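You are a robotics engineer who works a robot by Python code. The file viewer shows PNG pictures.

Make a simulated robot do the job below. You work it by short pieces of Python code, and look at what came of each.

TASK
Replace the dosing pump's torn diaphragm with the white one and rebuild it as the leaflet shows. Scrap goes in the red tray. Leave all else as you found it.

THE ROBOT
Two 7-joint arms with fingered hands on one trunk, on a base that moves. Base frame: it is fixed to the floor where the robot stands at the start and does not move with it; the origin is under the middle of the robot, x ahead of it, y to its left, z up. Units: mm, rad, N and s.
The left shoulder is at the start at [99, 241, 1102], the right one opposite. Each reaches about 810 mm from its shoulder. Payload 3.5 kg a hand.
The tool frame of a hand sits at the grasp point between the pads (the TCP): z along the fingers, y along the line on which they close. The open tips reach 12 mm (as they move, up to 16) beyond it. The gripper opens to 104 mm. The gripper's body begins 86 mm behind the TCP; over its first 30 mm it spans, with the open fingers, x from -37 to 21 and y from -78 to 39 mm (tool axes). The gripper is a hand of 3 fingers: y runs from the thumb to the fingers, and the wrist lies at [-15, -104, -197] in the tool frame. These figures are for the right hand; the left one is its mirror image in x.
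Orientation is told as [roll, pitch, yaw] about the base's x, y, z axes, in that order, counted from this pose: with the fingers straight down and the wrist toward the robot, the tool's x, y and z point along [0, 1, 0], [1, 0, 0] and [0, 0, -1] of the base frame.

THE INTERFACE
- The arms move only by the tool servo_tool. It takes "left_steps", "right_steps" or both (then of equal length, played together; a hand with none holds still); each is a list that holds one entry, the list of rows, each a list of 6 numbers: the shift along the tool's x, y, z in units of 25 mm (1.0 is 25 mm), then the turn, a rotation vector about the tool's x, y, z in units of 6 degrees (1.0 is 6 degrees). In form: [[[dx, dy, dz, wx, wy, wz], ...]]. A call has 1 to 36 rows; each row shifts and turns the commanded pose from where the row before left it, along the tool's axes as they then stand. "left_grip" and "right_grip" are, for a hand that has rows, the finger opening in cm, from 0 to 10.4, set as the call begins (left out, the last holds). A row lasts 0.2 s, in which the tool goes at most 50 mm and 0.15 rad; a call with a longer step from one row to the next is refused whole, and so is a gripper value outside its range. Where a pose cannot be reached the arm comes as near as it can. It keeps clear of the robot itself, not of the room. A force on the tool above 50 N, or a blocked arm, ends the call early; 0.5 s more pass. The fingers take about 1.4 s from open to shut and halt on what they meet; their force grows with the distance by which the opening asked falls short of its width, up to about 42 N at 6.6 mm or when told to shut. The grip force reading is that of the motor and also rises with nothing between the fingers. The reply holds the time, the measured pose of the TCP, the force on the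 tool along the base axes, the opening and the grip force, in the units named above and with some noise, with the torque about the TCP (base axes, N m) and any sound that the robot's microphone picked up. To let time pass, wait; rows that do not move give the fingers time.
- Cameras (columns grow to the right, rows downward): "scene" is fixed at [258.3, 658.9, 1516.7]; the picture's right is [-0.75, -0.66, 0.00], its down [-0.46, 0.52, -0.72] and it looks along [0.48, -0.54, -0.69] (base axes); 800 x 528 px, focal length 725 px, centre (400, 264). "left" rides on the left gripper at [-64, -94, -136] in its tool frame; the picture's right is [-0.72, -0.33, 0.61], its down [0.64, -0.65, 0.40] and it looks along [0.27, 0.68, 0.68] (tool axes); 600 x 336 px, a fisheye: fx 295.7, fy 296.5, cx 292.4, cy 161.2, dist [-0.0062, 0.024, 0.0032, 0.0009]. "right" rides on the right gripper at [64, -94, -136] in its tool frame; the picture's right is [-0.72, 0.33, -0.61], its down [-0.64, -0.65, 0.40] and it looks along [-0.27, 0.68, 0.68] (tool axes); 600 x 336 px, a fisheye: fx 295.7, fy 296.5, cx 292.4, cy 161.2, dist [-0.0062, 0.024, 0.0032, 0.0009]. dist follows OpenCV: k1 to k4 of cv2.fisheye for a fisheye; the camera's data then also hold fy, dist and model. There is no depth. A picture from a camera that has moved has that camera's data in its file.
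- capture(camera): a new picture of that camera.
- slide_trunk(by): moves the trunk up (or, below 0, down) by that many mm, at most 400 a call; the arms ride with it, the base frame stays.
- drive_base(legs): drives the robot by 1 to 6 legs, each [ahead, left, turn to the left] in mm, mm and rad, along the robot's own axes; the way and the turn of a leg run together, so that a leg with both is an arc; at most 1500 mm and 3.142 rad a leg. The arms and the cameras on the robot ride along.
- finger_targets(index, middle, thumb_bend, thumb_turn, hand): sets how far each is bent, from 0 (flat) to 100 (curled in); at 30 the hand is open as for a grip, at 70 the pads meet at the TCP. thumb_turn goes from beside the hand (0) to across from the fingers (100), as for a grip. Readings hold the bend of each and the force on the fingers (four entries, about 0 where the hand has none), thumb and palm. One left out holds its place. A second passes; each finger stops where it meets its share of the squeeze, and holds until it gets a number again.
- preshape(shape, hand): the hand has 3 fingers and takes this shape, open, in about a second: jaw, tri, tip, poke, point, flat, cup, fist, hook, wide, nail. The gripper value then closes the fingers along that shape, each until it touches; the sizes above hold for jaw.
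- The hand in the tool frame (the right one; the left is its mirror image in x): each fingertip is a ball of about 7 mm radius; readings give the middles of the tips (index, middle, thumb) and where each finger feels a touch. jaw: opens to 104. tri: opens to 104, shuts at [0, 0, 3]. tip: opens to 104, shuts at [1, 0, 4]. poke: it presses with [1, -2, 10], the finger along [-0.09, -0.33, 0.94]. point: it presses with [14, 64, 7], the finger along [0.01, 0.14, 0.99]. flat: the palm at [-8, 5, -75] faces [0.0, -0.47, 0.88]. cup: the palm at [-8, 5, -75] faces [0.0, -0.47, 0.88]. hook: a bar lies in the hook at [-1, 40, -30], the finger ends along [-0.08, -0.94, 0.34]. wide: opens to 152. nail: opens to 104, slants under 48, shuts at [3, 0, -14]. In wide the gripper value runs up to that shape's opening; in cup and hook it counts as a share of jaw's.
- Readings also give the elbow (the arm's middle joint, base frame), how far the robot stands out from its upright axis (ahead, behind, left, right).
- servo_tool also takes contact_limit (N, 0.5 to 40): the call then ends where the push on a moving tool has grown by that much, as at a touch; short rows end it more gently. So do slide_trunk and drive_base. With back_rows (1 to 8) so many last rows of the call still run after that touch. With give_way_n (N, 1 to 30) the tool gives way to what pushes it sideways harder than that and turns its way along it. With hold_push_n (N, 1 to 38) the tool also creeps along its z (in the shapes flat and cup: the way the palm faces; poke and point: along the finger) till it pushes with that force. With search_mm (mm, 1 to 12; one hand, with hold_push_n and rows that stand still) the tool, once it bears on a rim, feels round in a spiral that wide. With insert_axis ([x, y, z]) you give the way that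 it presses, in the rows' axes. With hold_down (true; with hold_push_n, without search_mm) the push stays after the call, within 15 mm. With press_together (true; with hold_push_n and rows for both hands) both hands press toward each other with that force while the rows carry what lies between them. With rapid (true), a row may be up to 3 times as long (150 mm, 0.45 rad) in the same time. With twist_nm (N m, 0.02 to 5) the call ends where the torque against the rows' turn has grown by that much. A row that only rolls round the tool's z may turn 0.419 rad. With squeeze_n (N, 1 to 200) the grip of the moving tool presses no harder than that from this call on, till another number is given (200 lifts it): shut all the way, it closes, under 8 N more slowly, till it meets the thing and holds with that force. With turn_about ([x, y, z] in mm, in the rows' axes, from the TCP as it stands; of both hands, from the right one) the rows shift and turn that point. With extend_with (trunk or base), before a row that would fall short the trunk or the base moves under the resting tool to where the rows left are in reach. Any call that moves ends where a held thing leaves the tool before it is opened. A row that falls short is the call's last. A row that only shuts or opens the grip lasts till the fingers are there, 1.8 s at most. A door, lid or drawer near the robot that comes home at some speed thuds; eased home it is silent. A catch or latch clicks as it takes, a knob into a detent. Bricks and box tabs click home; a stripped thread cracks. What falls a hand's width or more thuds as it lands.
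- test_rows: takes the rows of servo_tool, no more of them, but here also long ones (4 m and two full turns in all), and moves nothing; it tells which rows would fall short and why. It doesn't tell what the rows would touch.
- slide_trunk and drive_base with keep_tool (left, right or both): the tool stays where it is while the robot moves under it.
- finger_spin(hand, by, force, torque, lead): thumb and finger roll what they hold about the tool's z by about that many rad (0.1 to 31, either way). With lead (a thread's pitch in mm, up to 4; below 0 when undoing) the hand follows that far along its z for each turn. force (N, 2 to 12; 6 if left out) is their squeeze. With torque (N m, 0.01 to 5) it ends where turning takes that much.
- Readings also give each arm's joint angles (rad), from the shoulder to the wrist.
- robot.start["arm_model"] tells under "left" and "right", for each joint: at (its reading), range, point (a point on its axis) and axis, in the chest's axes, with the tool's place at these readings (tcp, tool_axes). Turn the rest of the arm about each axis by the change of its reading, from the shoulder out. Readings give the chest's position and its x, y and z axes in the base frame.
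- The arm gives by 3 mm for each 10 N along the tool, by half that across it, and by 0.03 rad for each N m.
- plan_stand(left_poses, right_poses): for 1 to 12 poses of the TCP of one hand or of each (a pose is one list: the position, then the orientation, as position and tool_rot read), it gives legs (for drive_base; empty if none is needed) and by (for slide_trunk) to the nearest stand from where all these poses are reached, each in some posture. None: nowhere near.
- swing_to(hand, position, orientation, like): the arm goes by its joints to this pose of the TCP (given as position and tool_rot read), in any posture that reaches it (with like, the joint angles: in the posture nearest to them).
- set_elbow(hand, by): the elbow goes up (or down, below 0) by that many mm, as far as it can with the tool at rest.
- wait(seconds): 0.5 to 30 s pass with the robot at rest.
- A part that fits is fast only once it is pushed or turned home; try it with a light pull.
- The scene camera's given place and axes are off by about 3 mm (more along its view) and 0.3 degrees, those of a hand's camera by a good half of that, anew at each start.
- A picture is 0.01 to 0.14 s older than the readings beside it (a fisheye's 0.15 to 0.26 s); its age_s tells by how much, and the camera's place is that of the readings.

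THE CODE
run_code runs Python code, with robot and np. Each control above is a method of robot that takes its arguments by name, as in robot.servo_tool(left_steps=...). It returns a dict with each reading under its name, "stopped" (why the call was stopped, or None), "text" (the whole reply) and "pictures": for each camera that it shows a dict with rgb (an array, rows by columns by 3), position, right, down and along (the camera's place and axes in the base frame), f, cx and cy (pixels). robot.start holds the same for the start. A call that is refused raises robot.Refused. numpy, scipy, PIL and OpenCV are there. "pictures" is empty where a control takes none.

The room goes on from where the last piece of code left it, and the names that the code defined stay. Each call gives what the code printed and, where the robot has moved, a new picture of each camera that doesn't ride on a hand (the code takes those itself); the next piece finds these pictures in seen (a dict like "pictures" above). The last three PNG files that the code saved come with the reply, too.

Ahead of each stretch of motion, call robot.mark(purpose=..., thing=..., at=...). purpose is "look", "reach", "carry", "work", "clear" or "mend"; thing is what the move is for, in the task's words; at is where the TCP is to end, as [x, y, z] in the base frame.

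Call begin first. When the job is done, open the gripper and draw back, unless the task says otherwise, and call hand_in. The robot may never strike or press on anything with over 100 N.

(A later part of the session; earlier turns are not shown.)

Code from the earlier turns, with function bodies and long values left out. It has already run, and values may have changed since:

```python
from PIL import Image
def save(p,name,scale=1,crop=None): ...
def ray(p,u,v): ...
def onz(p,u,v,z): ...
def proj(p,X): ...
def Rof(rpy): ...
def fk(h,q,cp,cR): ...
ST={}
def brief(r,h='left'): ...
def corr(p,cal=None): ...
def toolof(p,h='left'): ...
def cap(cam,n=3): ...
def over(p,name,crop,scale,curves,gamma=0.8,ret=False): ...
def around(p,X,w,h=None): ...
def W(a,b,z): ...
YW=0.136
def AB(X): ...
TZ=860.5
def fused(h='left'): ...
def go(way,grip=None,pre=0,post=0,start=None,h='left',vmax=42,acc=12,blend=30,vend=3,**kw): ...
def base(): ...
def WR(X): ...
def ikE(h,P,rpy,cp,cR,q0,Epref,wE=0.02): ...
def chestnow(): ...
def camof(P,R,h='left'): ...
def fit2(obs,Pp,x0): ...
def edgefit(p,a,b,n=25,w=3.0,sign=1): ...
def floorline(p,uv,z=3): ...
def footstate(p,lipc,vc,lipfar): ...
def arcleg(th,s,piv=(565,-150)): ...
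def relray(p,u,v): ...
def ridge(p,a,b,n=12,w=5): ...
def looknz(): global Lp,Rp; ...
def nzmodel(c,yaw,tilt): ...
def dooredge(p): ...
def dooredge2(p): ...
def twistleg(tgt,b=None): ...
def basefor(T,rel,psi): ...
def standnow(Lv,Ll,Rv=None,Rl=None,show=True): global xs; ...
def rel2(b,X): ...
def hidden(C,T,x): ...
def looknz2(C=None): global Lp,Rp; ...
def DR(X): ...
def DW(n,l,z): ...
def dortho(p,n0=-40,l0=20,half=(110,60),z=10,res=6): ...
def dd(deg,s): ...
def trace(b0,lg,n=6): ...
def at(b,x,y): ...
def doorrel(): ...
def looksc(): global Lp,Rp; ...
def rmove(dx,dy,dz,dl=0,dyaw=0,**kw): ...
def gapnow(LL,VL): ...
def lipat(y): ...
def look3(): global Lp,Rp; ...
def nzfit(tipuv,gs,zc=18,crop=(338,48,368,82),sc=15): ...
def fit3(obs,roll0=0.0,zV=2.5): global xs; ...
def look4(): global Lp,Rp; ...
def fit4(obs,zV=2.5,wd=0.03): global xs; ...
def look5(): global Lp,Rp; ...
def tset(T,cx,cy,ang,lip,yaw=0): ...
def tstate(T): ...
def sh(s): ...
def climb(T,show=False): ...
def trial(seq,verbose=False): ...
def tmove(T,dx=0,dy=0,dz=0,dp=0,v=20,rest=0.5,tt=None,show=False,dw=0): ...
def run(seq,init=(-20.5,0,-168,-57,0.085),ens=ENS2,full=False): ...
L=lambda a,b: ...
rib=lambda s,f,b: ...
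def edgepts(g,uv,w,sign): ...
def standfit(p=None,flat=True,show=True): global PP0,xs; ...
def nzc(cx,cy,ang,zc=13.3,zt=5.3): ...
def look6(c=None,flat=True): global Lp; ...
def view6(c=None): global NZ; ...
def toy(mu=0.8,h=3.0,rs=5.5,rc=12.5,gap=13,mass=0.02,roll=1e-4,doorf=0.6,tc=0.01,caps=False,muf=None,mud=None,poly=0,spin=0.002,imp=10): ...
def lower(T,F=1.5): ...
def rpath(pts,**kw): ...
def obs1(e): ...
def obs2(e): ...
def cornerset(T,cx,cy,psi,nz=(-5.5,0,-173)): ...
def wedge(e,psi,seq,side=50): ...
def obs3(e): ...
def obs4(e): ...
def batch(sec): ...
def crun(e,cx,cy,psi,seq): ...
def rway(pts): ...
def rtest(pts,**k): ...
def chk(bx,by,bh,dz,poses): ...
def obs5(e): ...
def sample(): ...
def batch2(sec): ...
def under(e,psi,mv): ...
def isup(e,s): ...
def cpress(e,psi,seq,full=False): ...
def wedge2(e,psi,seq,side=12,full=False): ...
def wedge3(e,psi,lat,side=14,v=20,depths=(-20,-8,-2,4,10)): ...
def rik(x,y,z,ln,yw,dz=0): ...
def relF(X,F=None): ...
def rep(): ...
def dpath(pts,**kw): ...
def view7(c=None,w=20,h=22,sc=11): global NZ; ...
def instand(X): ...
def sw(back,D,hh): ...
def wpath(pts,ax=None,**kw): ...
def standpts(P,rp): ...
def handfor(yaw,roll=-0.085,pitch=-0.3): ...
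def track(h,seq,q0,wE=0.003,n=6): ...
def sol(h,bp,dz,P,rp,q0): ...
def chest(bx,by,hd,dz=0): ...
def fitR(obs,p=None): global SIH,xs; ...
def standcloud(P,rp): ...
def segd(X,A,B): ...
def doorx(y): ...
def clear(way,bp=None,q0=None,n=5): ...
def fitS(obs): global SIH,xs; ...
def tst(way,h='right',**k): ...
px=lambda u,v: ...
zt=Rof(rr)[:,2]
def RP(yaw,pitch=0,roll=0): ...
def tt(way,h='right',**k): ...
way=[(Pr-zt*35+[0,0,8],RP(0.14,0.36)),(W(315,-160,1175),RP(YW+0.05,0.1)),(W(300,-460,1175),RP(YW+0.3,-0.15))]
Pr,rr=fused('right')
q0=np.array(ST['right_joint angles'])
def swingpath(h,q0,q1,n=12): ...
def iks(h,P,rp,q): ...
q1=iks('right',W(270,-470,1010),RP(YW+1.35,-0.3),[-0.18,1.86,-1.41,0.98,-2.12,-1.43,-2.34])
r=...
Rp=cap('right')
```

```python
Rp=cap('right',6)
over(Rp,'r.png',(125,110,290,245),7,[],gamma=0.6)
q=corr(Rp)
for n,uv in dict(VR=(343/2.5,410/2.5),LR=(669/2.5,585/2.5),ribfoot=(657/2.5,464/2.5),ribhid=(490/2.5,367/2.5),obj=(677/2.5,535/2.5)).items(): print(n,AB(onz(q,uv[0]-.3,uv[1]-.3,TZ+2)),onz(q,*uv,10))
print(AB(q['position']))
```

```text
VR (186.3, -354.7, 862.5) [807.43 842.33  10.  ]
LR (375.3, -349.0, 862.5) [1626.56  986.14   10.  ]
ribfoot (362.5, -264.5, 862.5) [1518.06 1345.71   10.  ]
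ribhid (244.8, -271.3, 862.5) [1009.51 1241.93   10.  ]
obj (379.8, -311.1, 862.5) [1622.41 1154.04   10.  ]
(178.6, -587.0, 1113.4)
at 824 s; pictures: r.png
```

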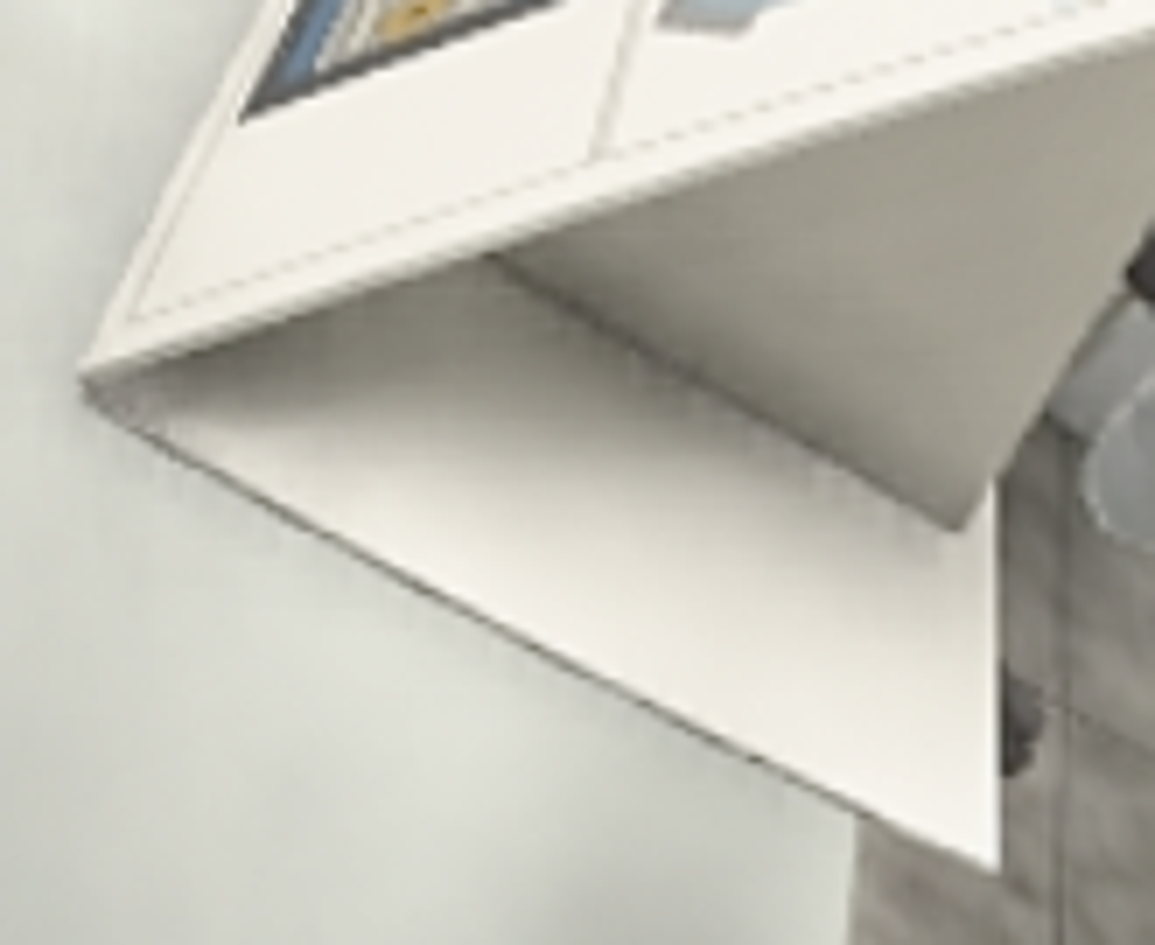

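```python
Pr,rr=fused('right')
way=[(W(285,-445,940),RP(YW+1.9,-0.3))]
tt(way,vmax=25)
iks('right',way[0][0],way[0][1],ST['right_joint angles'])
c=camof(way[0][0],Rof(way[0][1]),'right');print(AB(c['position']),proj(c,W(200,-290,870)))
```

```text
11 right hand would fall short: row 6, 7, 8, 9, 10 (row 6: the arm is stretched; short by 8.0 mm and 0.07 rad; no clear posture reaches the last pose from here; it does with the base 0.0 mm ahead and -100.0 to the left; it does with the tool turned by [-0.175, -0.489, -0.105] rad about the base axes; with extend_with the robot looks for a place from which the rows are in reach)
err 31.2 [ 0.46  1.4  -1.53  0.2  -2.86 -1.75 -2.29] margin 0.01 elbow (59.5, -470.5, 1182.6)
(266.5, -588.7, 1042.1) [[248.47 133.55]]
at 824 s; pictures: scene
```

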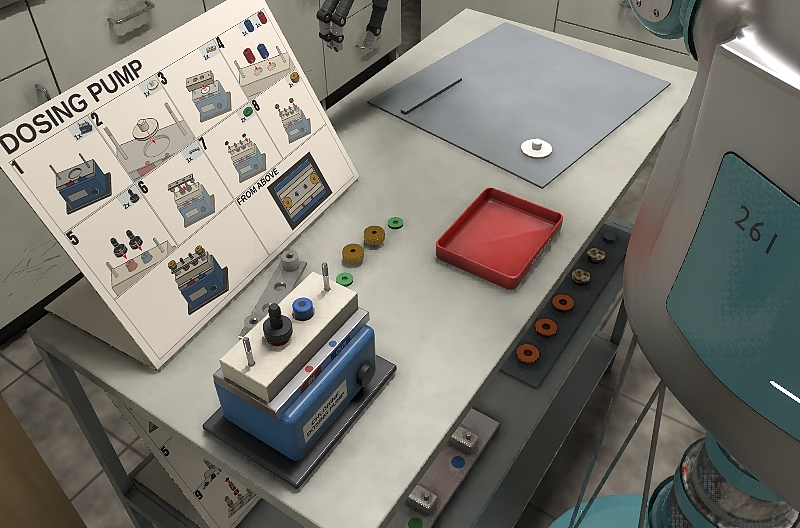

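```python
cp,cR=chestnow();q0=np.array(ST['right_joint angles']);res=[]
import itertools
def vis(cam,X):
    c=np.array(AB(cam));X=np.array(X,float);t=(-355-X[1])/(c[1]-X[1]);Y=X+t*(c-X);return Y[0]-(189+0.555*(Y[2]-862))
for a,b,z,yw,pt,ro in itertools.product((270,300,330),(-440,-480),(905,930),(1.2,1.45,1.7),(0,-0.3,-0.6),(0,0.3,0.6)):
    rp=RP(YW+yw,pt,ro);P=W(a,b,z);R_=Rof(rp);cam=P+R_@[64,-94,-136]
    v=vis(cam,(215,-285,875))
    if v<3: continue
    q,err,mg,E=ikE('right',P,rp,cp,cR,q0,fk('right',q0,cp,cR)[2][3],0.001)
    if err<1 and mg.min()>0.15: res.append((round(v,1),(a,b,z,yw,pt,ro),q.round(2).tolist(),AB(cam),proj(camof(P,R_,'right'),W(215,-285,875)).round(0).tolist()))
for x in sorted(res,reverse=True)[:15]: print(x)
```

```text
at 824 s; pictures: none, as the robot has not moved
```

```python
print(base(),AB(np.r_[base()[:2],0]),chestnow()[0],chest(*base(),153)[0],np.round(chestnow()[1],2))
def search(bp,dz):
    cp,cR=chest(*bp,dz);res=[]
    for a,b,z,yw,pt,ro in itertools.product((270,300,330),(-440,-480),(905,930),(1.2,1.45,1.7),(0,-0.3,-0.6),(0,0.3,-0.3)):
        rp=RP(YW+yw,pt,ro);P=W(a,b,z);R_=Rof(rp);cam=P+R_@[64,-94,-136]
        v=vis(cam,(215,-285,875))
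        if v<3: continue
        q,err,mg,E=ikE('right',P,rp,cp,cR,q0,fk('right',q0,cp,cR)[2][3],0.001)
        if err<1 and mg.min()>0.15: res.append((round(v,1),(a,b,z,yw,pt,ro),q.round(2).tolist(),AB(cam),AB(E),proj(camof(P,R_,'right'),W(215,-285,875)).round(0).tolist()))
    print(len(res))
    for x in sorted(res,reverse=True)[:8]: print(x)
search(base(),0)
```

```text
[254.9   34.     1.22] (-448.1, -286.3, 0.0) [ 267.1   64.4 1257.9] [ 266.24   64.6  1258.  ] [[ 0.35 -0.94  0.03]
 [ 0.93  0.35  0.08]
 [-0.09  0.    1.  ]]
18
(np.float64(11.6), (330, -440, 905, 1.7, -0.3, -0.3), [0.17, 1.75, -1.66, 0.53, -2.11, -1.7, -2.43], (245.3, -574.6, 983.3), (75.3, -459.3, 1126.3), [[227.0, 44.0]])
(np.float64(10.0), (330, -480, 905, 1.45, -0.6, -0.3), [-0.57, 1.47, -1.55, 0.27, -1.17, -1.86, -2.21], (212.5, -607.0, 943.5), (51.1, -493.4, 1058.1), [[165.0, 39.0]])
(np.float64(8.7), (330, -440, 905, 1.45, -0.6, -0.3), [0.44, 1.77, -1.97, 0.77, -1.78, -1.67, -2.46], (212.5, -567.0, 943.5), (66.2, -474.0, 1130.6), [[158.0, 45.0]])
(np.float64(8.2), (330, -440, 930, 1.7, -0.3, -0.3), [0.23, 1.81, -1.67, 0.56, -2.16, -1.7, -2.4], (245.3, -574.6, 1008.3), (72.5, -460.3, 1143.4), [[209.0, 57.0]])
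(np.float64(7.6), (300, -440, 930, 1.7, -0.6, -0.3), [1.28, 1.78, -2.31, 0.49, -2.34, -1.82, -2.31], (217.6, -592.2, 968.5), (52.1, -497.0, 1103.8), [[184.0, 110.0]])
(np.float64(6.8), (330, -480, 905, 1.7, 0, -0.3), [-0.04, 1.92, -1.6, 0.74, -2.18, -1.52, -2.57], (241.6, -586.3, 1016.0), (77.4, -437.6, 1173.8), [[287.0, 12.0]])
(np.float64(6.1), (330, -440, 905, 1.2, -0.6, 0), [0.18, 1.71, -1.87, 0.67, -1.65, -1.72, -2.15], (214.4, -560.7, 964.2), (72.6, -465.6, 1115.7), [[126.0, 72.0]])
(np.float64(6.1), (300, -480, 905, 1.7, -0.3, -0.3), [0.58, 1.8, -2.05, 0.6, -2.18, -1.73, -2.51], (215.3, -614.6, 983.3), (60.6, -481.5, 1136.5), [[253.0, 62.0]])
at 824 s; pictures: none, as the robot has not moved
```

```python
r=brief(robot.slide_trunk(by=-153,keep_tool='right'),'right');print(r['right_joint angles'],r['trunk travel left'] if 'trunk travel left' in r else [k for k in r if 'trunk' in k],r['left_position'],r['left_wrist_force'])
Pr,rr=fused('right')
way=[(W(325,-440,915),RP(YW+1.65,-0.35,-0.3))]
tt(way,vmax=25)
```

```text
t 827.1 stop: None | P [992.0, -43.2, 1011.4] rot [-0.001, -0.302, 1.496] F [0.7, -0.3, -0.2] T [0.0, 0.01, 0.0] gap 48.4 gf 0.1 
    tips [[5.9, 32.1, 3.4], [-10.3, 31.3, 4.3], [-0.3, -33.5, 2.9]] ff [0.0, 0.0, 0.0, 0.0, 0.0, 0.0]
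    > stops so far: 1
[0.082, 2.108, -1.883, 0.942, -1.948, -1.82, -2.203] ['trunk travel left (down, up)'] [303.8, 662.3, 598.2] [-0.5, -1.0, -0.1]
8 every row is in reach
at 827 s; pictures: scene
```

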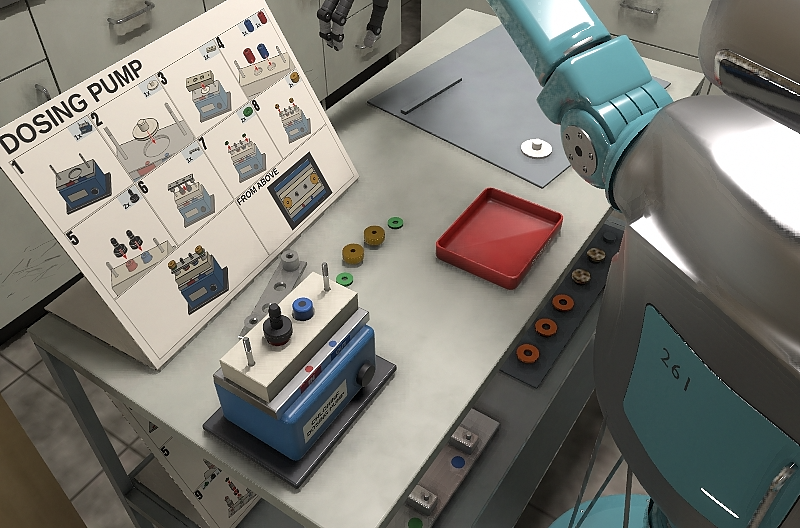

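```python
r=go(way,h='right',start=(Pr,rr),vmax=25,acc=8,post=1)
Rp=cap('right',5);Image.fromarray((255*(Rp['rgb']/255.)**0.7).astype(np.uint8)).resize((1500,840),Image.LANCZOS).save('r.png')
over(Rp,'a.png',around(Rp,W(225,-300,875),55),8,[],gamma=0.6);print(around(Rp,W(225,-300,875),55))
```

```text
t 829.0 stop: None | P [1043.1, -6.8, 915.0] rot [-0.297, -0.351, 1.788] F [-0.7, -1.1, -0.4] T [-0.01, -0.01, -0.01] gap 48.4 gf 0.1 
    tips [[5.9, 32.1, 3.4], [-10.3, 31.3, 4.3], [-0.3, -33.5, 2.9]] ff [0.0, 0.0, 0.0, 0.1, 0.0, 0.0]
    > right joints allow a turn about the tool's z of: [4.538, -0.175]
    > stops so far: 1
    rows 8 camP [1042.8   -6.7  913.9] [-0.2987, -0.3475, 1.7877] q [0.079, 1.819, -1.674, 0.684, -1.972, -1.691, -2.48] elbow [793.9, -57.2, 1149.1]
(153, 5, 263, 115)
at 829 s; pictures: scene, r.png, a.png
```

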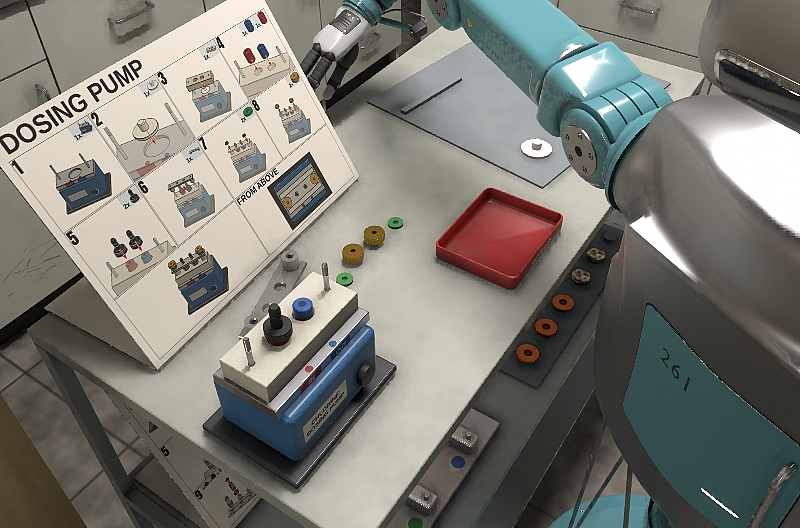

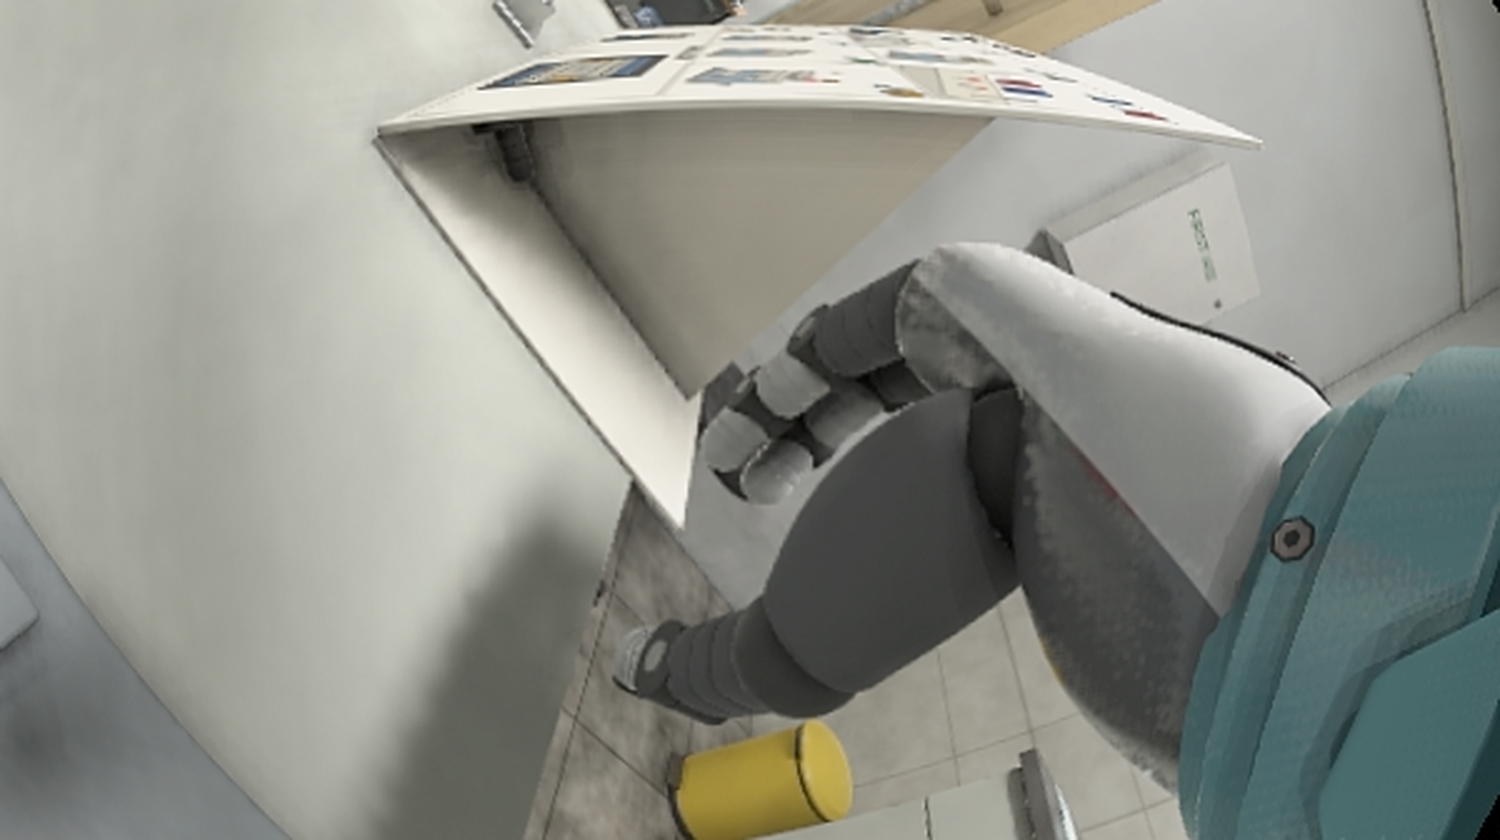

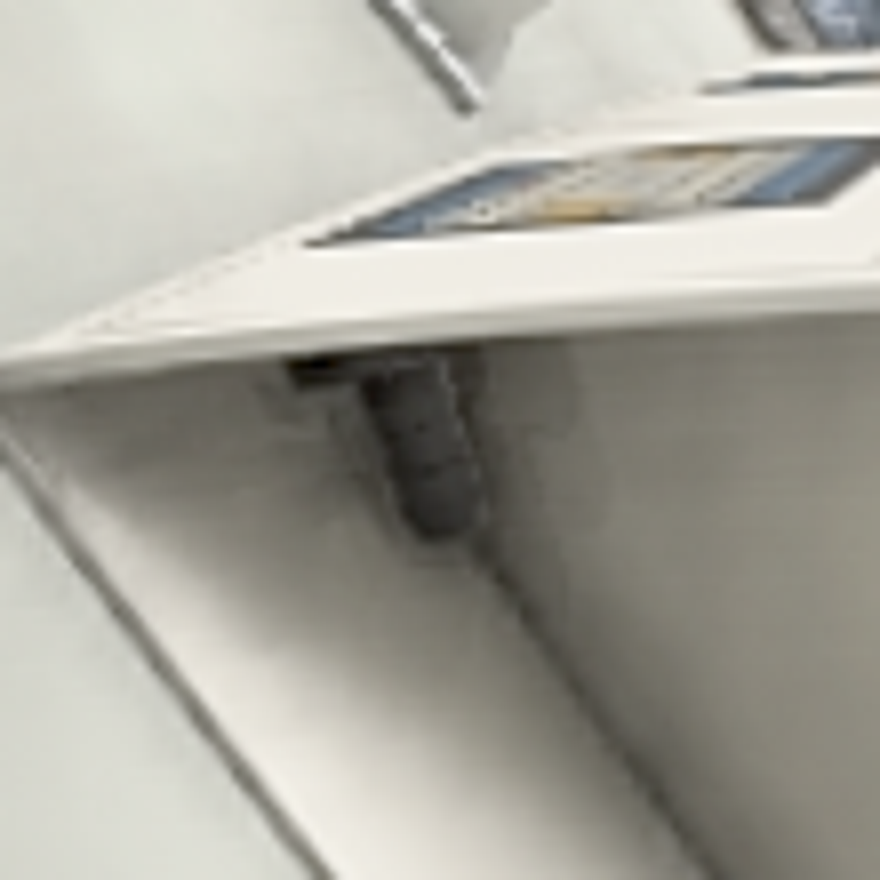

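```python
Rp1=Rp;q=corr(Rp)
for n,uv,z in [('VR',(377/2.5,141/2.5),TZ),('LR',(683/2.5,530/2.5),TZ+2),('ribfoot',(688/2.5,398/2.5),TZ+2),('rib2',(153+500/8,5+560/8),TZ+2),('tip',(153+445/8,5+515/8),TZ+8),('cap low',(153+292/8,5+372/8),TZ+8),('stem root',(153+408/8,5+380/8),TZ+13),('edge',(630/2.5,483/2.5),TZ)]: print(n,AB(onz(q,uv[0]-.5,uv[1]-.5,z)))
print(AB(q['position']))
cp,cR=chestnow();q0=np.array(ST['right_joint angles'])
for yw,pt,ro in itertools.product((1.7,1.9,2.1),(0,-0.2),(0,-0.3)):
    rp=RP(YW+yw,pt,ro);R_=Rof(rp);P=W(232,-280,882)-R_@[14,106,-19]
    qq,err,mg,E=ikE('right',P,rp,cp,cR,q0,fk('right',q0,cp,cR)[2][3],0.001)
    print((yw,pt,ro),AB(P),'err',round(err,1),qq.round(2),mg.min().round(2),'knuckle',AB(P+R_@[14,20,-65]),'cam',AB(P+R_@[64,-94,-136]))
```

```text
VR (194.7, -362.9, 860.5)
LR (377.3, -352.0, 862.5)
ribfoot (362.0, -269.1, 862.5)
rib2 (240.3, -276.3, 862.5)
tip (231.1, -297.5, 868.5)
cap low (206.2, -312.1, 868.5)
stem root (214.1, -295.4, 873.5)
edge (345.1, -358.8, 860.5)
(234.1, -577.1, 987.6)
(1.7, 0, 0) (259.5, -383.3, 863.0) err 0.0 [-0.28  2.13 -1.25  1.22 -2.33 -1.33 -2.46] 0.43 knuckle (243.1, -365.3, 928.0) cam (208.2, -484.8, 999.0)
(1.7, 0, -0.3) (264.5, -382.7, 868.0) err 0.0 [ 0.23  2.2  -1.42  1.51 -2.43 -0.95 -2.71] 0.3 knuckle (229.6, -367.0, 925.9) cam (176.1, -488.9, 979.0)
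(1.7, -0.2, 0) (258.8, -377.5, 842.3) err 0.0 [-0.23  1.95 -1.23  1.06 -2.31 -1.46 -2.48] 0.53 knuckle (244.0, -372.6, 910.0) cam (210.7, -503.9, 956.9)
(1.7, -0.2, -0.3) (263.9, -377.8, 847.2) err 0.0 [ 0.37  2.04 -1.54  1.38 -2.37 -1.11 -2.75] 0.26 knuckle (230.5, -374.0, 908.0) cam (178.1, -504.1, 937.3)
(1.9, 0, 0) (279.5, -375.8, 863.0) err 0.0 [-0.47  2.05 -1.08  0.96 -2.4  -1.5  -2.48] 0.47 knuckle (259.8, -361.4, 928.0) cam (249.3, -485.4, 999.0)
(1.9, 0, -0.3) (284.2, -374.2, 868.0) err 0.0 [ 0.02  2.11 -1.29  1.29 -2.44 -1.17 -2.75] 0.25 knuckle (246.9, -365.8, 925.9) cam (218.7, -495.9, 979.0)
(1.9, -0.2, 0) (277.6, -370.2, 842.3) err 0.0 [-0.59  1.83 -0.82  0.69 -2.44 -1.66 -2.41] 0.34 knuckle (262.2, -368.4, 910.0) cam (255.6, -503.6, 956.9)
(1.9, -0.2, -0.3) (282.7, -369.5, 847.2) err 0.0 [ 0.04  1.94 -1.32  1.1  -2.38 -1.36 -2.75] 0.25 knuckle (249.2, -372.4, 908.0) cam (223.7, -510.3, 937.3)
(2.1, 0, 0) (297.6, -364.4, 863.0) err 0.0 [-0.76  1.96 -0.79  0.62 -2.48 -1.68 -2.47] 0.32 knuckle (275.4, -354.2, 928.0) cam (289.8, -477.9, 999.0)
(2.1, 0, -0.3) (301.9, -361.9, 868.0) err 0.0 [-0.23  2.04 -1.12  1.04 -2.46 -1.38 -2.79] 0.21 knuckle (263.7, -361.1, 925.9) cam (261.9, -494.2, 979.0)
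(2.1, -0.2, 0) (294.6, -359.4, 842.3) err 11.4 [-1.15  1.76 -0.    0.38 -2.75 -1.81 -2.36] 0.0 knuckle (279.2, -360.6, 910.0) cam (299.5, -494.5, 956.9)
(2.1, -0.2, -0.3) (299.4, -357.7, 847.2) err 0.0 [-0.42  1.82 -0.91  0.74 -2.43 -1.6  -2.71] 0.29 knuckle (267.2, -367.2, 908.0) cam (269.6, -507.4, 937.3)
at 829 s; pictures: none, as the robot has not moved
```

```python
r=brief(robot.finger_targets(hand='right',index=12,middle=12,thumb_bend=0,thumb_turn=0),'right')
print(r['text'])
Rp=cap('right',4);Image.fromarray((255*(Rp['rgb']/255.)**0.7).astype(np.uint8)).resize((1500,840),Image.LANCZOS).save('r.png')
```

```text
t 830.3 stop: None | P [1042.9, -7.0, 915.5] rot [-0.298, -0.346, 1.787] F [0.4, -0.1, -0.4] T [0.02, -0.02, -0.06] gap 148.9 gf 0.1 
    tips [[8.8, 82.0, -11.5], [-10.8, 85.5, -4.3], [47.3, -77.7, -15.9]] ff [0.0, 0.0, 0.0, 0.0, 0.0, 0.0]
    > left_mean force: [0.15, 0.0, 0.04]
    > right_mean force: [-0.25, 0.02, 0.03]
    > stops so far: 1
t: 830.3
left_position: [302.5, 660.7, 597.5]
left_tool_rot: [0.291, -0.128, 0.051]
left_wrist_force: [0.3, -0.8, -0.2]
left_mean force: [0.15, 0.0, 0.04]
left_ft_torque: [-0.03, -0.01, 0.01]
left_finger_gap: 40.8
left_finger_force: 0.1
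left_shape: jaw
left_bend: [55.0, 55.0, 54.0, 100.0]
left_finger forces: [0.0, 0.0, 0.0, 0.0, 0.0, 0.0]
left_fingertips: [[-6.0, 27.3, 4.0], [11.5, 26.5, 3.7], [0.0, -27.8, 3.1]]
left_joint angles: [0.639, 0.227, -0.284, 1.063, 0.997, -0.869, -1.414]
left_elbow: [61.3, 368.5, 842.1]
right_position: [1042.9, -7.0, 915.5]
right_tool_rot: [-0.298, -0.346, 1.787]
right_wrist_force: [0.4, -0.1, -0.4]
right_mean force: [-0.25, 0.02, 0.03]
right_ft_torque: [0.02, -0.02, -0.06]
right_finger_gap: 148.9
right_finger_force: 0.1
right_shape: fingers
right_bend: [13.0, 14.0, 4.0, 68.0]
right_finger forces: [0.0, 0.0, 0.0, 0.0, 0.0, 0.0]
right_fingertips: [[8.8, 82.0, -11.5], [-10.8, 85.5, -4.3], [47.3, -77.7, -15.9]]
right_joint angles: [0.079, 1.82, -1.674, 0.688, -1.97, -1.691, -2.48]
right_elbow: [798.7, -56.4, 1147.1]
trunk travel left (down, up): [-200.0, 554.0]
robot x, y, heading: [254.9, 34.0, 1.216]
stands out: [640.0, 240.0, 362.0, 858.0]
chest position: [282.8, 109.3, 1107.2]
chest axes: [[0.3401, 0.9141, -0.2207], [-0.9372, 0.3487, 0.0], [0.077, 0.2068, 0.9753]]
stops so far: 1
at 830 s; pictures: scene, r.png
```

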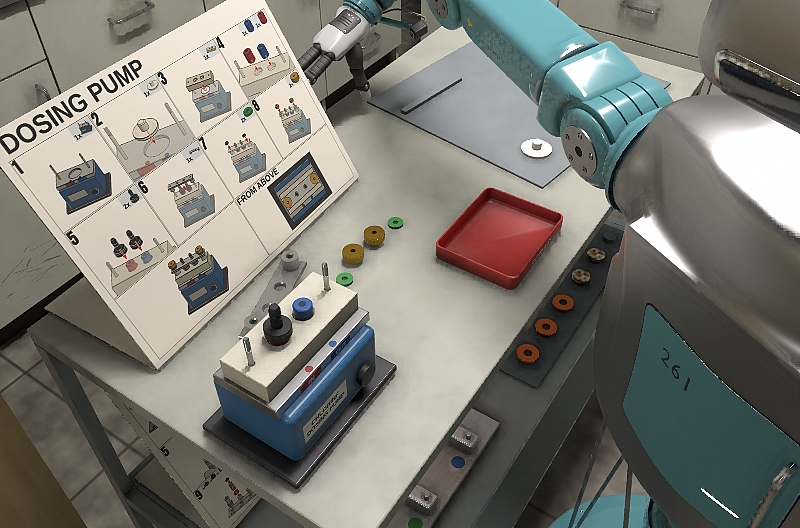

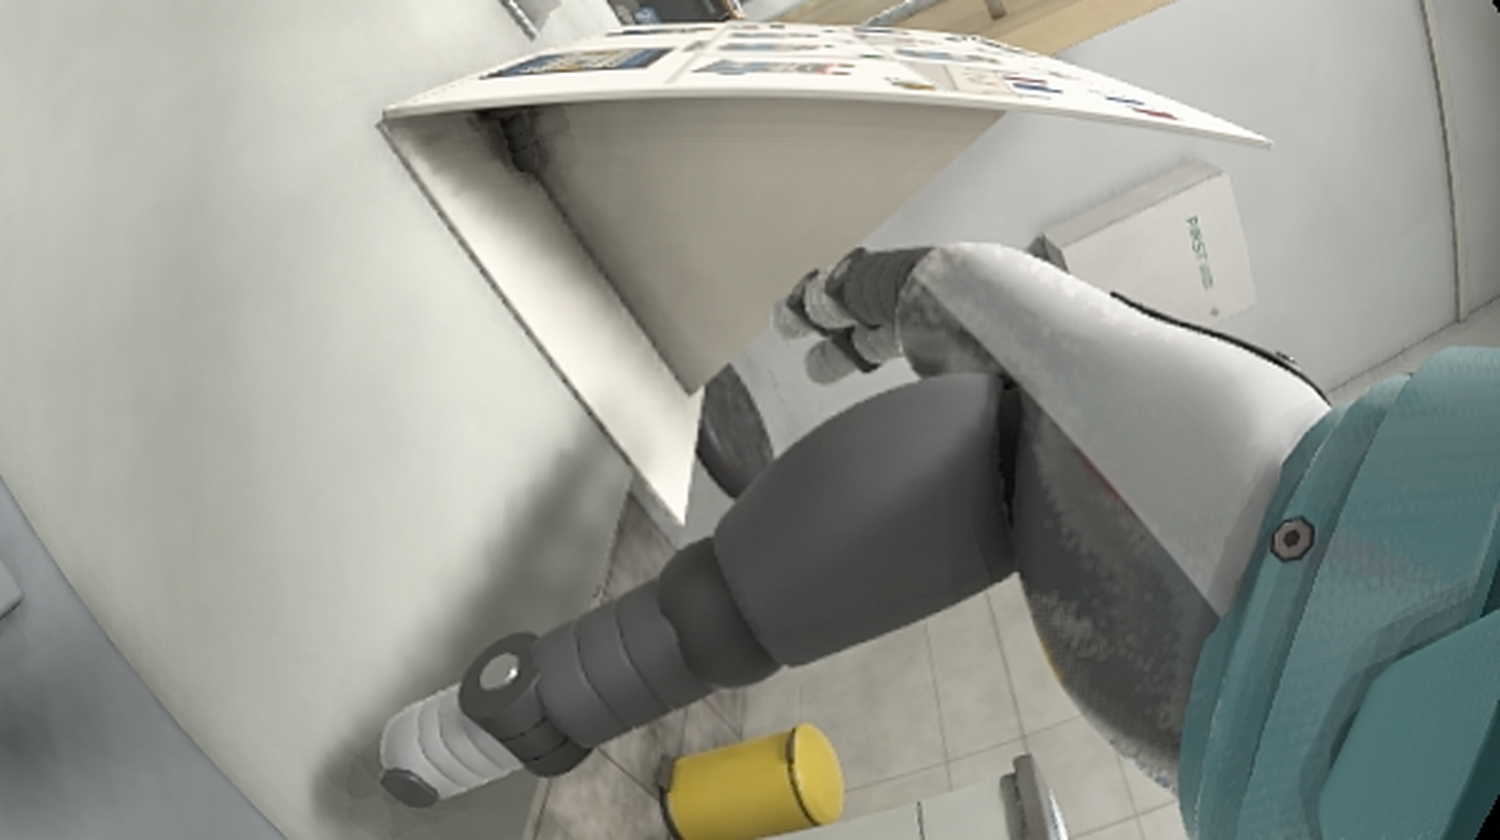

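```python
cr=around(Rp,W(222,-292,875),45);print(cr);over(Rp,'a.png',cr,10,[],gamma=0.55)
q=corr(Rp)
for n,uv,z in [('VR',(380/2.5,124/2.5),TZ),('LR',(684/2.5,525/2.5),TZ+2),('ribfoot',(692/2.5,394/2.5),TZ+2)]: print(n,AB(onz(q,uv[0]-.5,uv[1]-.5,z)))
```

```text
(165, 13, 255, 103)
VR (187.7, -354.0, 860.5)
LR (376.4, -348.0, 862.5)
ribfoot (363.3, -260.4, 862.5)
at 830 s; pictures: a.png
```

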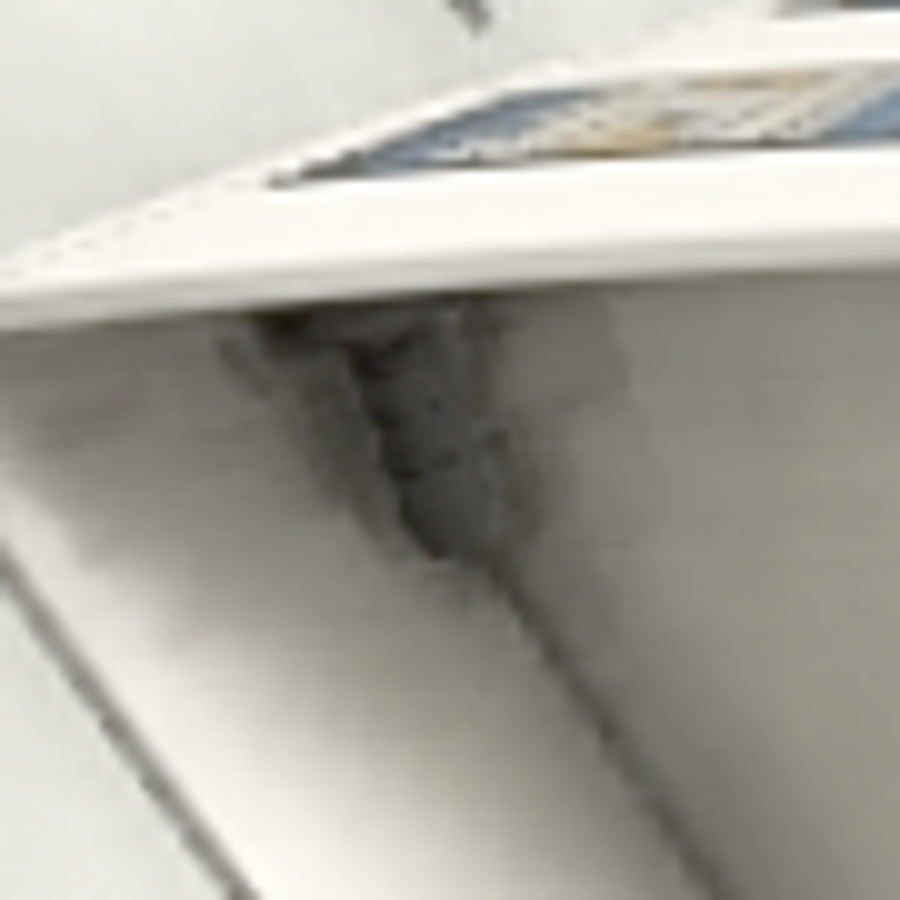

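```python
for n,uv,z in [('rib2',(165+51.5,13+60),TZ+2),('tip',(210,66),TZ+8),('cap low',(165+26,13+32.5),TZ+6),('stem root',(205.5,47.5),TZ+12.5)]: print(n,AB(onz(q,uv[0]-.5,uv[1]-.5,z)))
tipI=np.array(ST['right_fingertips'][0]);tipM=np.array(ST['right_fingertips'][1])
def boardclr(X):
    a,b,z=AB(X);return round((a-190-0.03*(b+354)*-1)*0.874-(z-862.5)*0.485,1),b,z
cp,cR=chestnow();q0=np.array(ST['right_joint angles'])
for yw,pt,ro in itertools.product((1.9,2.05),(0.1,0,-0.15),(0,-0.2)):
    rp=RP(YW+yw,pt,ro);R_=Rof(rp);P=W(224,-274,872)-R_@tipI
    qq,err,mg,E=ikE('right',P,rp,cp,cR,q0,fk('right',q0,cp,cR)[2][3],0.001)
    print((yw,pt,ro),AB(P),'err',round(err,1),qq.round(2),mg.min().round(2),'mid',AB(P+R_@tipM),'clr',[boardclr(P+R_@v) for v in ([10,64,-38],[12,40,-62],[12,20,-80])],'cam',boardclr(P+R_@[64,-94,-136]))
```

```text
rib2 (237.8, -269.2, 862.5)
tip (227.5, -288.1, 868.5)
cap low (198.9, -295.0, 866.5)
stem root (208.3, -281.4, 873.0)
(1.9, 0.1, 0) (259.1, -349.5, 868.7) err 0.0 [-0.38  2.23 -1.1   1.26 -2.45 -1.28 -2.49] 0.33 mid (241.7, -265.0, 864.5) clr [(16.5, -288.8, 900.2), (7.7, -309.8, 926.4), (2.6, -326.9, 946.3)] cam (-45.5, -445.8, 1013.4)
(1.9, 0.1, -0.2) (261.0, -348.6, 870.7) err 0.0 [-0.09  2.25 -1.19  1.46 -2.49 -1.05 -2.66] 0.32 mid (242.5, -264.3, 868.5) clr [(12.5, -290.6, 899.4), (0.1, -313.2, 924.8), (-7.7, -331.5, 944.4)] cam (-58.5, -454.7, 1000.1)
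(1.9, 0, 0) (258.8, -348.8, 860.5) err 0.0 [-0.38  2.15 -1.08  1.18 -2.42 -1.37 -2.51] 0.42 mid (241.4, -264.4, 864.8) clr [(18.0, -291.4, 898.5), (10.9, -314.8, 922.5), (7.3, -333.7, 940.5)] cam (-33.9, -458.4, 996.5)
(1.9, 0, -0.2) (260.8, -348.1, 862.5) err 0.0 [-0.08  2.17 -1.2   1.38 -2.46 -1.14 -2.68] 0.32 mid (242.4, -264.0, 868.8) clr [(14.0, -293.1, 897.7), (3.3, -318.0, 920.9), (-3.1, -338.1, 938.5)] cam (-47.2, -466.0, 983.1)
(1.9, -0.15, 0) (258.0, -346.3, 848.4) err 0.0 [-0.41  2.01 -1.03  1.04 -2.41 -1.5  -2.5 ] 0.46 mid (241.1, -263.4, 865.4) clr [(20.4, -295.0, 895.5), (16.0, -321.5, 915.7), (14.6, -342.7, 930.5)] cam (-16.2, -474.1, 968.8)
(1.9, -0.15, -0.2) (260.1, -345.9, 850.3) err 0.0 [-0.07  2.05 -1.22  1.26 -2.41 -1.28 -2.69] 0.31 mid (242.3, -263.6, 869.4) clr [(16.3, -296.6, 894.8), (8.4, -324.5, 914.0), (4.2, -346.8, 928.5)] cam (-30.1, -479.9, 955.5)
(2.05, 0.1, 0) (270.0, -343.4, 868.7) err 0.0 [-0.48  2.21 -1.02  1.12 -2.49 -1.38 -2.54] 0.36 mid (240.1, -262.5, 864.5) clr [(18.4, -288.1, 900.2), (12.3, -308.1, 926.4), (9.5, -324.1, 946.3)] cam (-23.1, -443.8, 1013.4)
(2.05, 0.1, -0.2) (271.7, -342.2, 870.7) err 0.0 [-0.2   2.22 -1.11  1.33 -2.52 -1.17 -2.71] 0.29 mid (240.9, -261.7, 868.5) clr [(14.7, -290.6, 899.4), (5.2, -312.8, 924.8), (-0.2, -330.6, 944.4)] cam (-34.7, -455.9, 1000.1)
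(2.05, 0, 0) (269.6, -342.7, 860.5) err 0.0 [-0.52  2.11 -0.97  1.02 -2.47 -1.48 -2.54] 0.39 mid (239.8, -261.9, 864.8) clr [(20.2, -290.5, 898.5), (16.1, -312.7, 922.5), (15.0, -330.5, 940.5)] cam (-9.8, -455.6, 996.5)
(2.05, 0, -0.2) (271.5, -341.7, 862.5) err 0.0 [-0.22  2.13 -1.11  1.23 -2.48 -1.28 -2.72] 0.28 mid (240.7, -261.4, 868.8) clr [(16.5, -292.9, 897.7), (9.1, -317.3, 920.9), (5.3, -336.7, 938.5)] cam (-21.9, -466.5, 983.1)
(2.05, -0.15, 0) (268.4, -340.4, 848.4) err 0.0 [-0.61  1.96 -0.81  0.82 -2.48 -1.63 -2.5 ] 0.38 mid (239.3, -260.9, 865.4) clr [(23.2, -293.9, 895.5), (22.1, -319.0, 915.7), (23.4, -339.0, 930.5)] cam (9.9, -470.4, 968.8)
(2.05, -0.15, -0.2) (270.4, -339.7, 850.3) err 0.0 [-0.27  2.   -1.06  1.07 -2.45 -1.43 -2.71] 0.29 mid (240.5, -261.0, 869.4) clr [(19.3, -296.2, 894.8), (15.0, -323.4, 914.0), (13.7, -344.9, 928.5)] cam (-3.0, -479.5, 955.5)
at 830 s; pictures: none, as the robot has not moved
```

```python
r=brief(robot.finger_targets(hand='right',middle=90),'right');print(r['right_bend'])
tipI,tipM,tipT=np.array(ST['right_fingertips'])
rpA=RP(YW+2.02,-0.08,0);R_=Rof(rpA)
for X in [(250,-330,915),(222,-286,895)]:
    P=W(*X)-R_@tipI;print(AB(P),'mid',AB(P+R_@tipM),'thumb',AB(P+R_@tipT),[boardclr(P+R_@v) for v in ([10,64,-38],[12,40,-62],[12,20,-80])])
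Pr,rr=fused('right');print('now',AB(Pr),[AB(Pr+Rof(rr)@v) for v in (tipI,tipM,tipT)])
way=[(W(262,-325,925)-R_@tipI,rpA),(W(226,-288,897)-R_@tipI,rpA)]
tt(way,vmax=18,acc=5,vend=2)
Rp=cap('right',4);save(Rp,'r.png',2)
```

```text
t 831.7 stop: None | P [1042.9, -7.0, 915.4] rot [-0.298, -0.346, 1.787] F [-0.4, -0.5, -0.4] T [0.01, -0.01, -0.03] gap 160.2 gf 0.1 
    tips [[9.2, 82.7, -11.3], [-9.6, 12.7, 0.5], [94.6, -63.5, -57.5]] ff [0.0, 0.0, 0.0, 0.1, 0.0, 0.1]
    > left_mean force: [0.12, -0.03, 0.33]
    > right_mean force: [0.02, -0.13, 0.11]
    > stops so far: 1
[11.0, 67.0, 0.0, 27.0]
(293.7, -399.4, 897.1) mid (296.8, -383.8, 897.6) thumb (238.0, -501.7, 949.4) [(22.2, -349.1, 940.1), (19.1, -373.2, 962.1), (18.8, -392.5, 978.5)]
(265.7, -355.4, 877.1) mid (268.8, -339.8, 877.6) thumb (210.0, -457.7, 929.4) [(8.6, -305.1, 920.1), (5.5, -329.2, 942.1), (5.2, -348.5, 958.5)]
now (324.9, -439.9, 914.8) [(307.5, -365.9, 950.5), (333.4, -428.1, 921.3), (222.8, -516.3, 918.7)]
18 right hand would fall short: row 11 (row 11: the arm is stretched; short by 4.0 mm and 0.052 rad; another posture of the arm reaches the last pose; with extend_with the robot looks for a place from which the rows are in reach)
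at 832 s; pictures: scene, r.png
```

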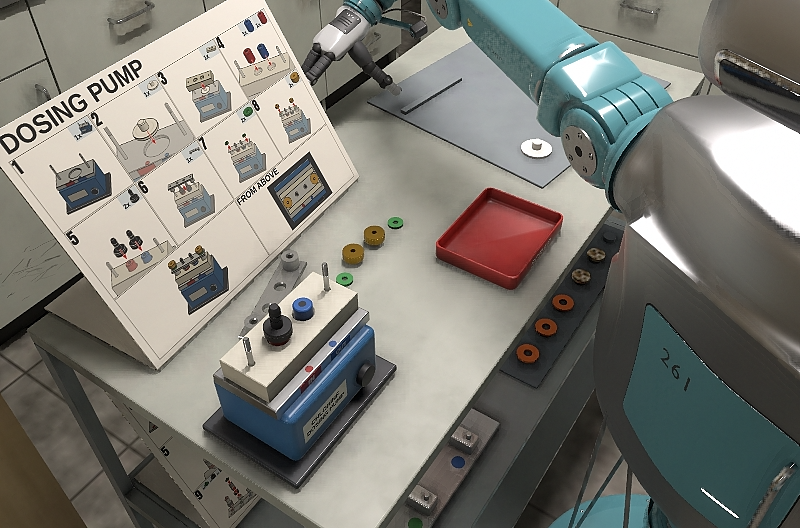

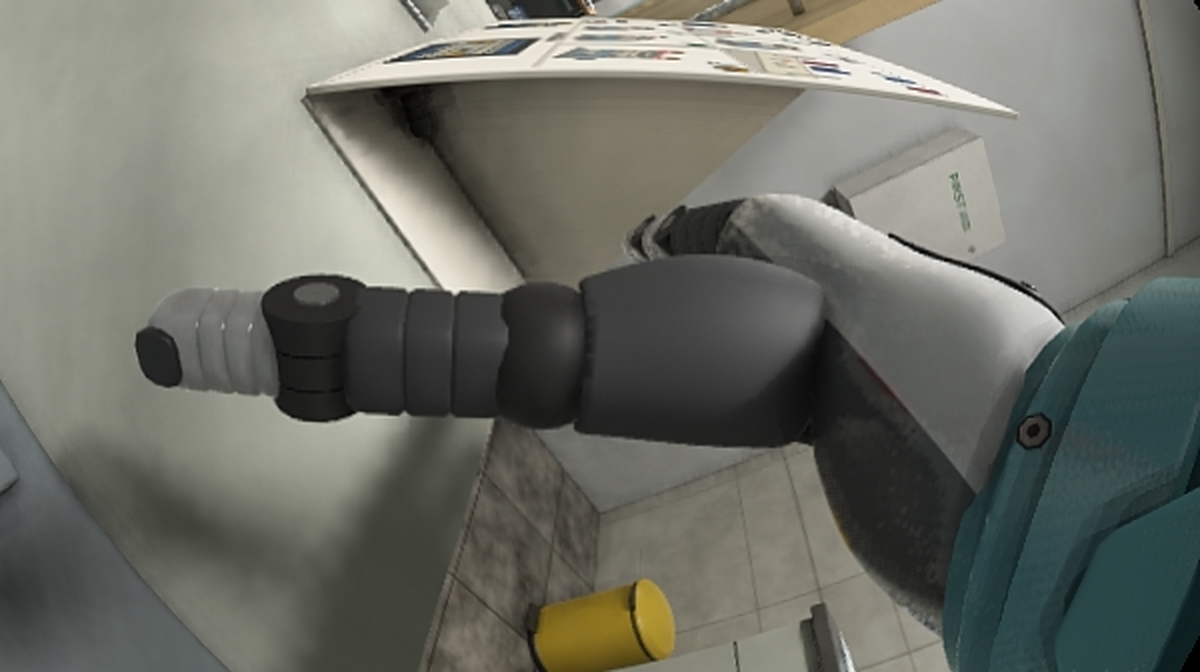

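```python
P_,r_=toolof(Rp,'right');R0_=Rof(r_);q=corr(Rp)
def tplane(u,v,x,q=q):
    o,d=ray(q,u,v);o=R0_.T@(o-P_);d=R0_.T@d;return (o+d*(x-o[0])/d[0]).round(1)
for n,uv,x in [('tip',(793/2.5,318/2.5),9),('dip',(805/2.5,290/2.5),16),('pip',(843/2.5,268/2.5),17),('pip back',(860/2.5,249/2.5),10),('mcp',(925/2.5,275/2.5),18),('house top',(965/2.5,242/2.5),14),('house top',(965/2.5,242/2.5),20),('house2',(1115/2.5,295/2.5),14),('house3',(1325/2.5,400/2.5),14)]: print(n,tplane(*uv,x))
print(proj(q,P_+R0_@tipI)*2.5)
```

```text
tip [  9.   68.9 -15.3]
dip [ 16.   61.  -30.6]
pip [ 17.   53.7 -48.2]
pip back [ 10.   81.6 -40. ]
mcp [ 18.   17.5 -81.4]
house top [ 14.   30.5 -86.4]
house top [ 20.   15.  -92.7]
house2 [  14.   -14.4 -116.3]
house3 [  14.   -47.2 -136.1]
[[795.64 298.06]]
at 832 s; pictures: none, as the robot has not moved
```

```python
FP=[([9,92,-19],8),([9,80,-33],9),([9,65,-49],10),([9,48,-60],10),([10,30,-74],15),([10,15,-88],16),([10,-10,-105],16)]
def clr(P,R_):
    o=[]
    for v,rad in FP:
        a,b,z=AB(P+R_@v);n=(a-190)*0.874-(z-862.5)*0.485;db=max(0,-354-b)
        o.append(np.hypot(max(n,0),db)-rad if (n>0 or db>0) else n-rad)
    return np.round(o,0)
cp,cR=chestnow();q0=np.array(ST['right_joint angles'])
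for yw,pt,ro in itertools.product((1.85,1.95,2.05),(0,-0.1,-0.2),(0,0.15)):
    rp=RP(YW+yw,pt,ro);R_=Rof(rp);P=W(221,-286,883)-R_@FP[0][0]
    qq,err,mg,E=ikE('right',P,rp,cp,cR,q0,fk('right',q0,cp,cR)[2][3],0.001)
    P2=P+W(45,-16,0)-W(0,0,0);q2,err2,mg2,E=ikE('right',P2,rp,cp,cR,qq,E,0.001)
    print((yw,pt,ro),AB(P),'err',round(err,1),round(err2,1),qq[3].round(2),q2[3].round(2),'clr',clr(P,R_),'fist z',round((P+R_@[-10,25,-12])[2],1))
```

```text
(1.85, 0, 0) (255.0, -372.0, 864.0) err 0.0 0.0 1.19 0.75 clr [  9.   4.  -1.  -2. -10. -10.  14.] fist z 876.0
(1.85, 0, 0.15) (252.2, -372.8, 862.9) err 0.0 0.5 1.01 0.26 clr [ 9.  6.  3.  3. -3. -5. 13.] fist z 873.2
(1.85, -0.1, 0) (254.4, -369.7, 854.9) err 0.0 0.0 1.1 0.58 clr [ 9.  5.  1.  1. -6. -2. 23.] fist z 869.3
(1.85, -0.1, 0.15) (251.5, -370.4, 853.8) err 0.0 8.3 0.91 0.3 clr [ 9.  7.  5.  6.  1.  3. 23.] fist z 866.6
(1.85, -0.2, 0) (253.5, -366.6, 846.1) err 0.0 1.6 1.0 0.35 clr [ 9.  6.  3.  4. -2.  6. 31.] fist z 862.8
(1.85, -0.2, 0.15) (250.6, -367.2, 845.0) err 0.0 16.5 0.79 0.35 clr [ 9.  8.  7. 10.  6. 10. 32.] fist z 860.1
(1.95, 0, 0) (263.4, -368.1, 864.0) err 0.0 0.0 1.08 0.52 clr [ 9.  5.  1.  2. -5. -7. 12.] fist z 876.0
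(1.95, 0, 0.15) (260.7, -369.2, 862.9) err 0.0 9.6 0.88 0.25 clr [ 9.  7.  5.  7.  2.  0. 13.] fist z 873.2
(1.95, -0.1, 0) (262.5, -365.9, 854.9) err 0.0 3.6 0.97 0.29 clr [ 9.  6.  4.  5. -0.  1. 22.] fist z 869.3
(1.95, -0.1, 0.15) (259.8, -366.9, 853.8) err 0.0 18.2 0.75 0.29 clr [ 9.  8.  7. 10.  6.  7. 24.] fist z 866.6
(1.95, -0.2, 0) (261.3, -362.9, 846.1) err 0.0 12.6 0.85 0.34 clr [ 9.  7.  6.  9.  4.  9. 31.] fist z 862.8
(1.95, -0.2, 0.15) (258.5, -363.8, 845.0) err 0.0 26.9 0.57 0.34 clr [ 9.  9. 10. 14. 11. 15. 34.] fist z 860.1
(2.05, 0, 0) (271.4, -363.5, 864.0) err 0.0 4.0 0.96 0.24 clr [ 9.  6.  3.  5. -0. -2. 12.] fist z 876.0
(2.05, 0, 0.15) (268.8, -364.8, 862.9) err 0.0 18.1 0.74 0.25 clr [ 9.  8.  7. 10.  6.  6. 15.] fist z 873.2
(2.05, -0.1, 0) (270.3, -361.4, 854.9) err 0.0 13.4 0.83 0.29 clr [ 9.  7.  6.  9.  5.  5. 23.] fist z 869.3
(2.05, -0.1, 0.15) (267.7, -362.7, 853.8) err 0.0 27.2 0.55 0.29 clr [ 9.  9. 10. 14. 12. 13. 26.] fist z 866.6
(2.05, -0.2, 0) (268.8, -358.5, 846.1) err 0.0 22.9 0.66 0.34 clr [ 9.  9.  9. 13. 10. 13. 33.] fist z 862.8
(2.05, -0.2, 0.15) (266.1, -359.7, 845.0) err 4.7 36.5 0.4 0.34 clr [ 9. 10. 12. 17. 17. 20. 36.] fist z 860.1
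at 832 s; pictures: none, as the robot has not moved
```

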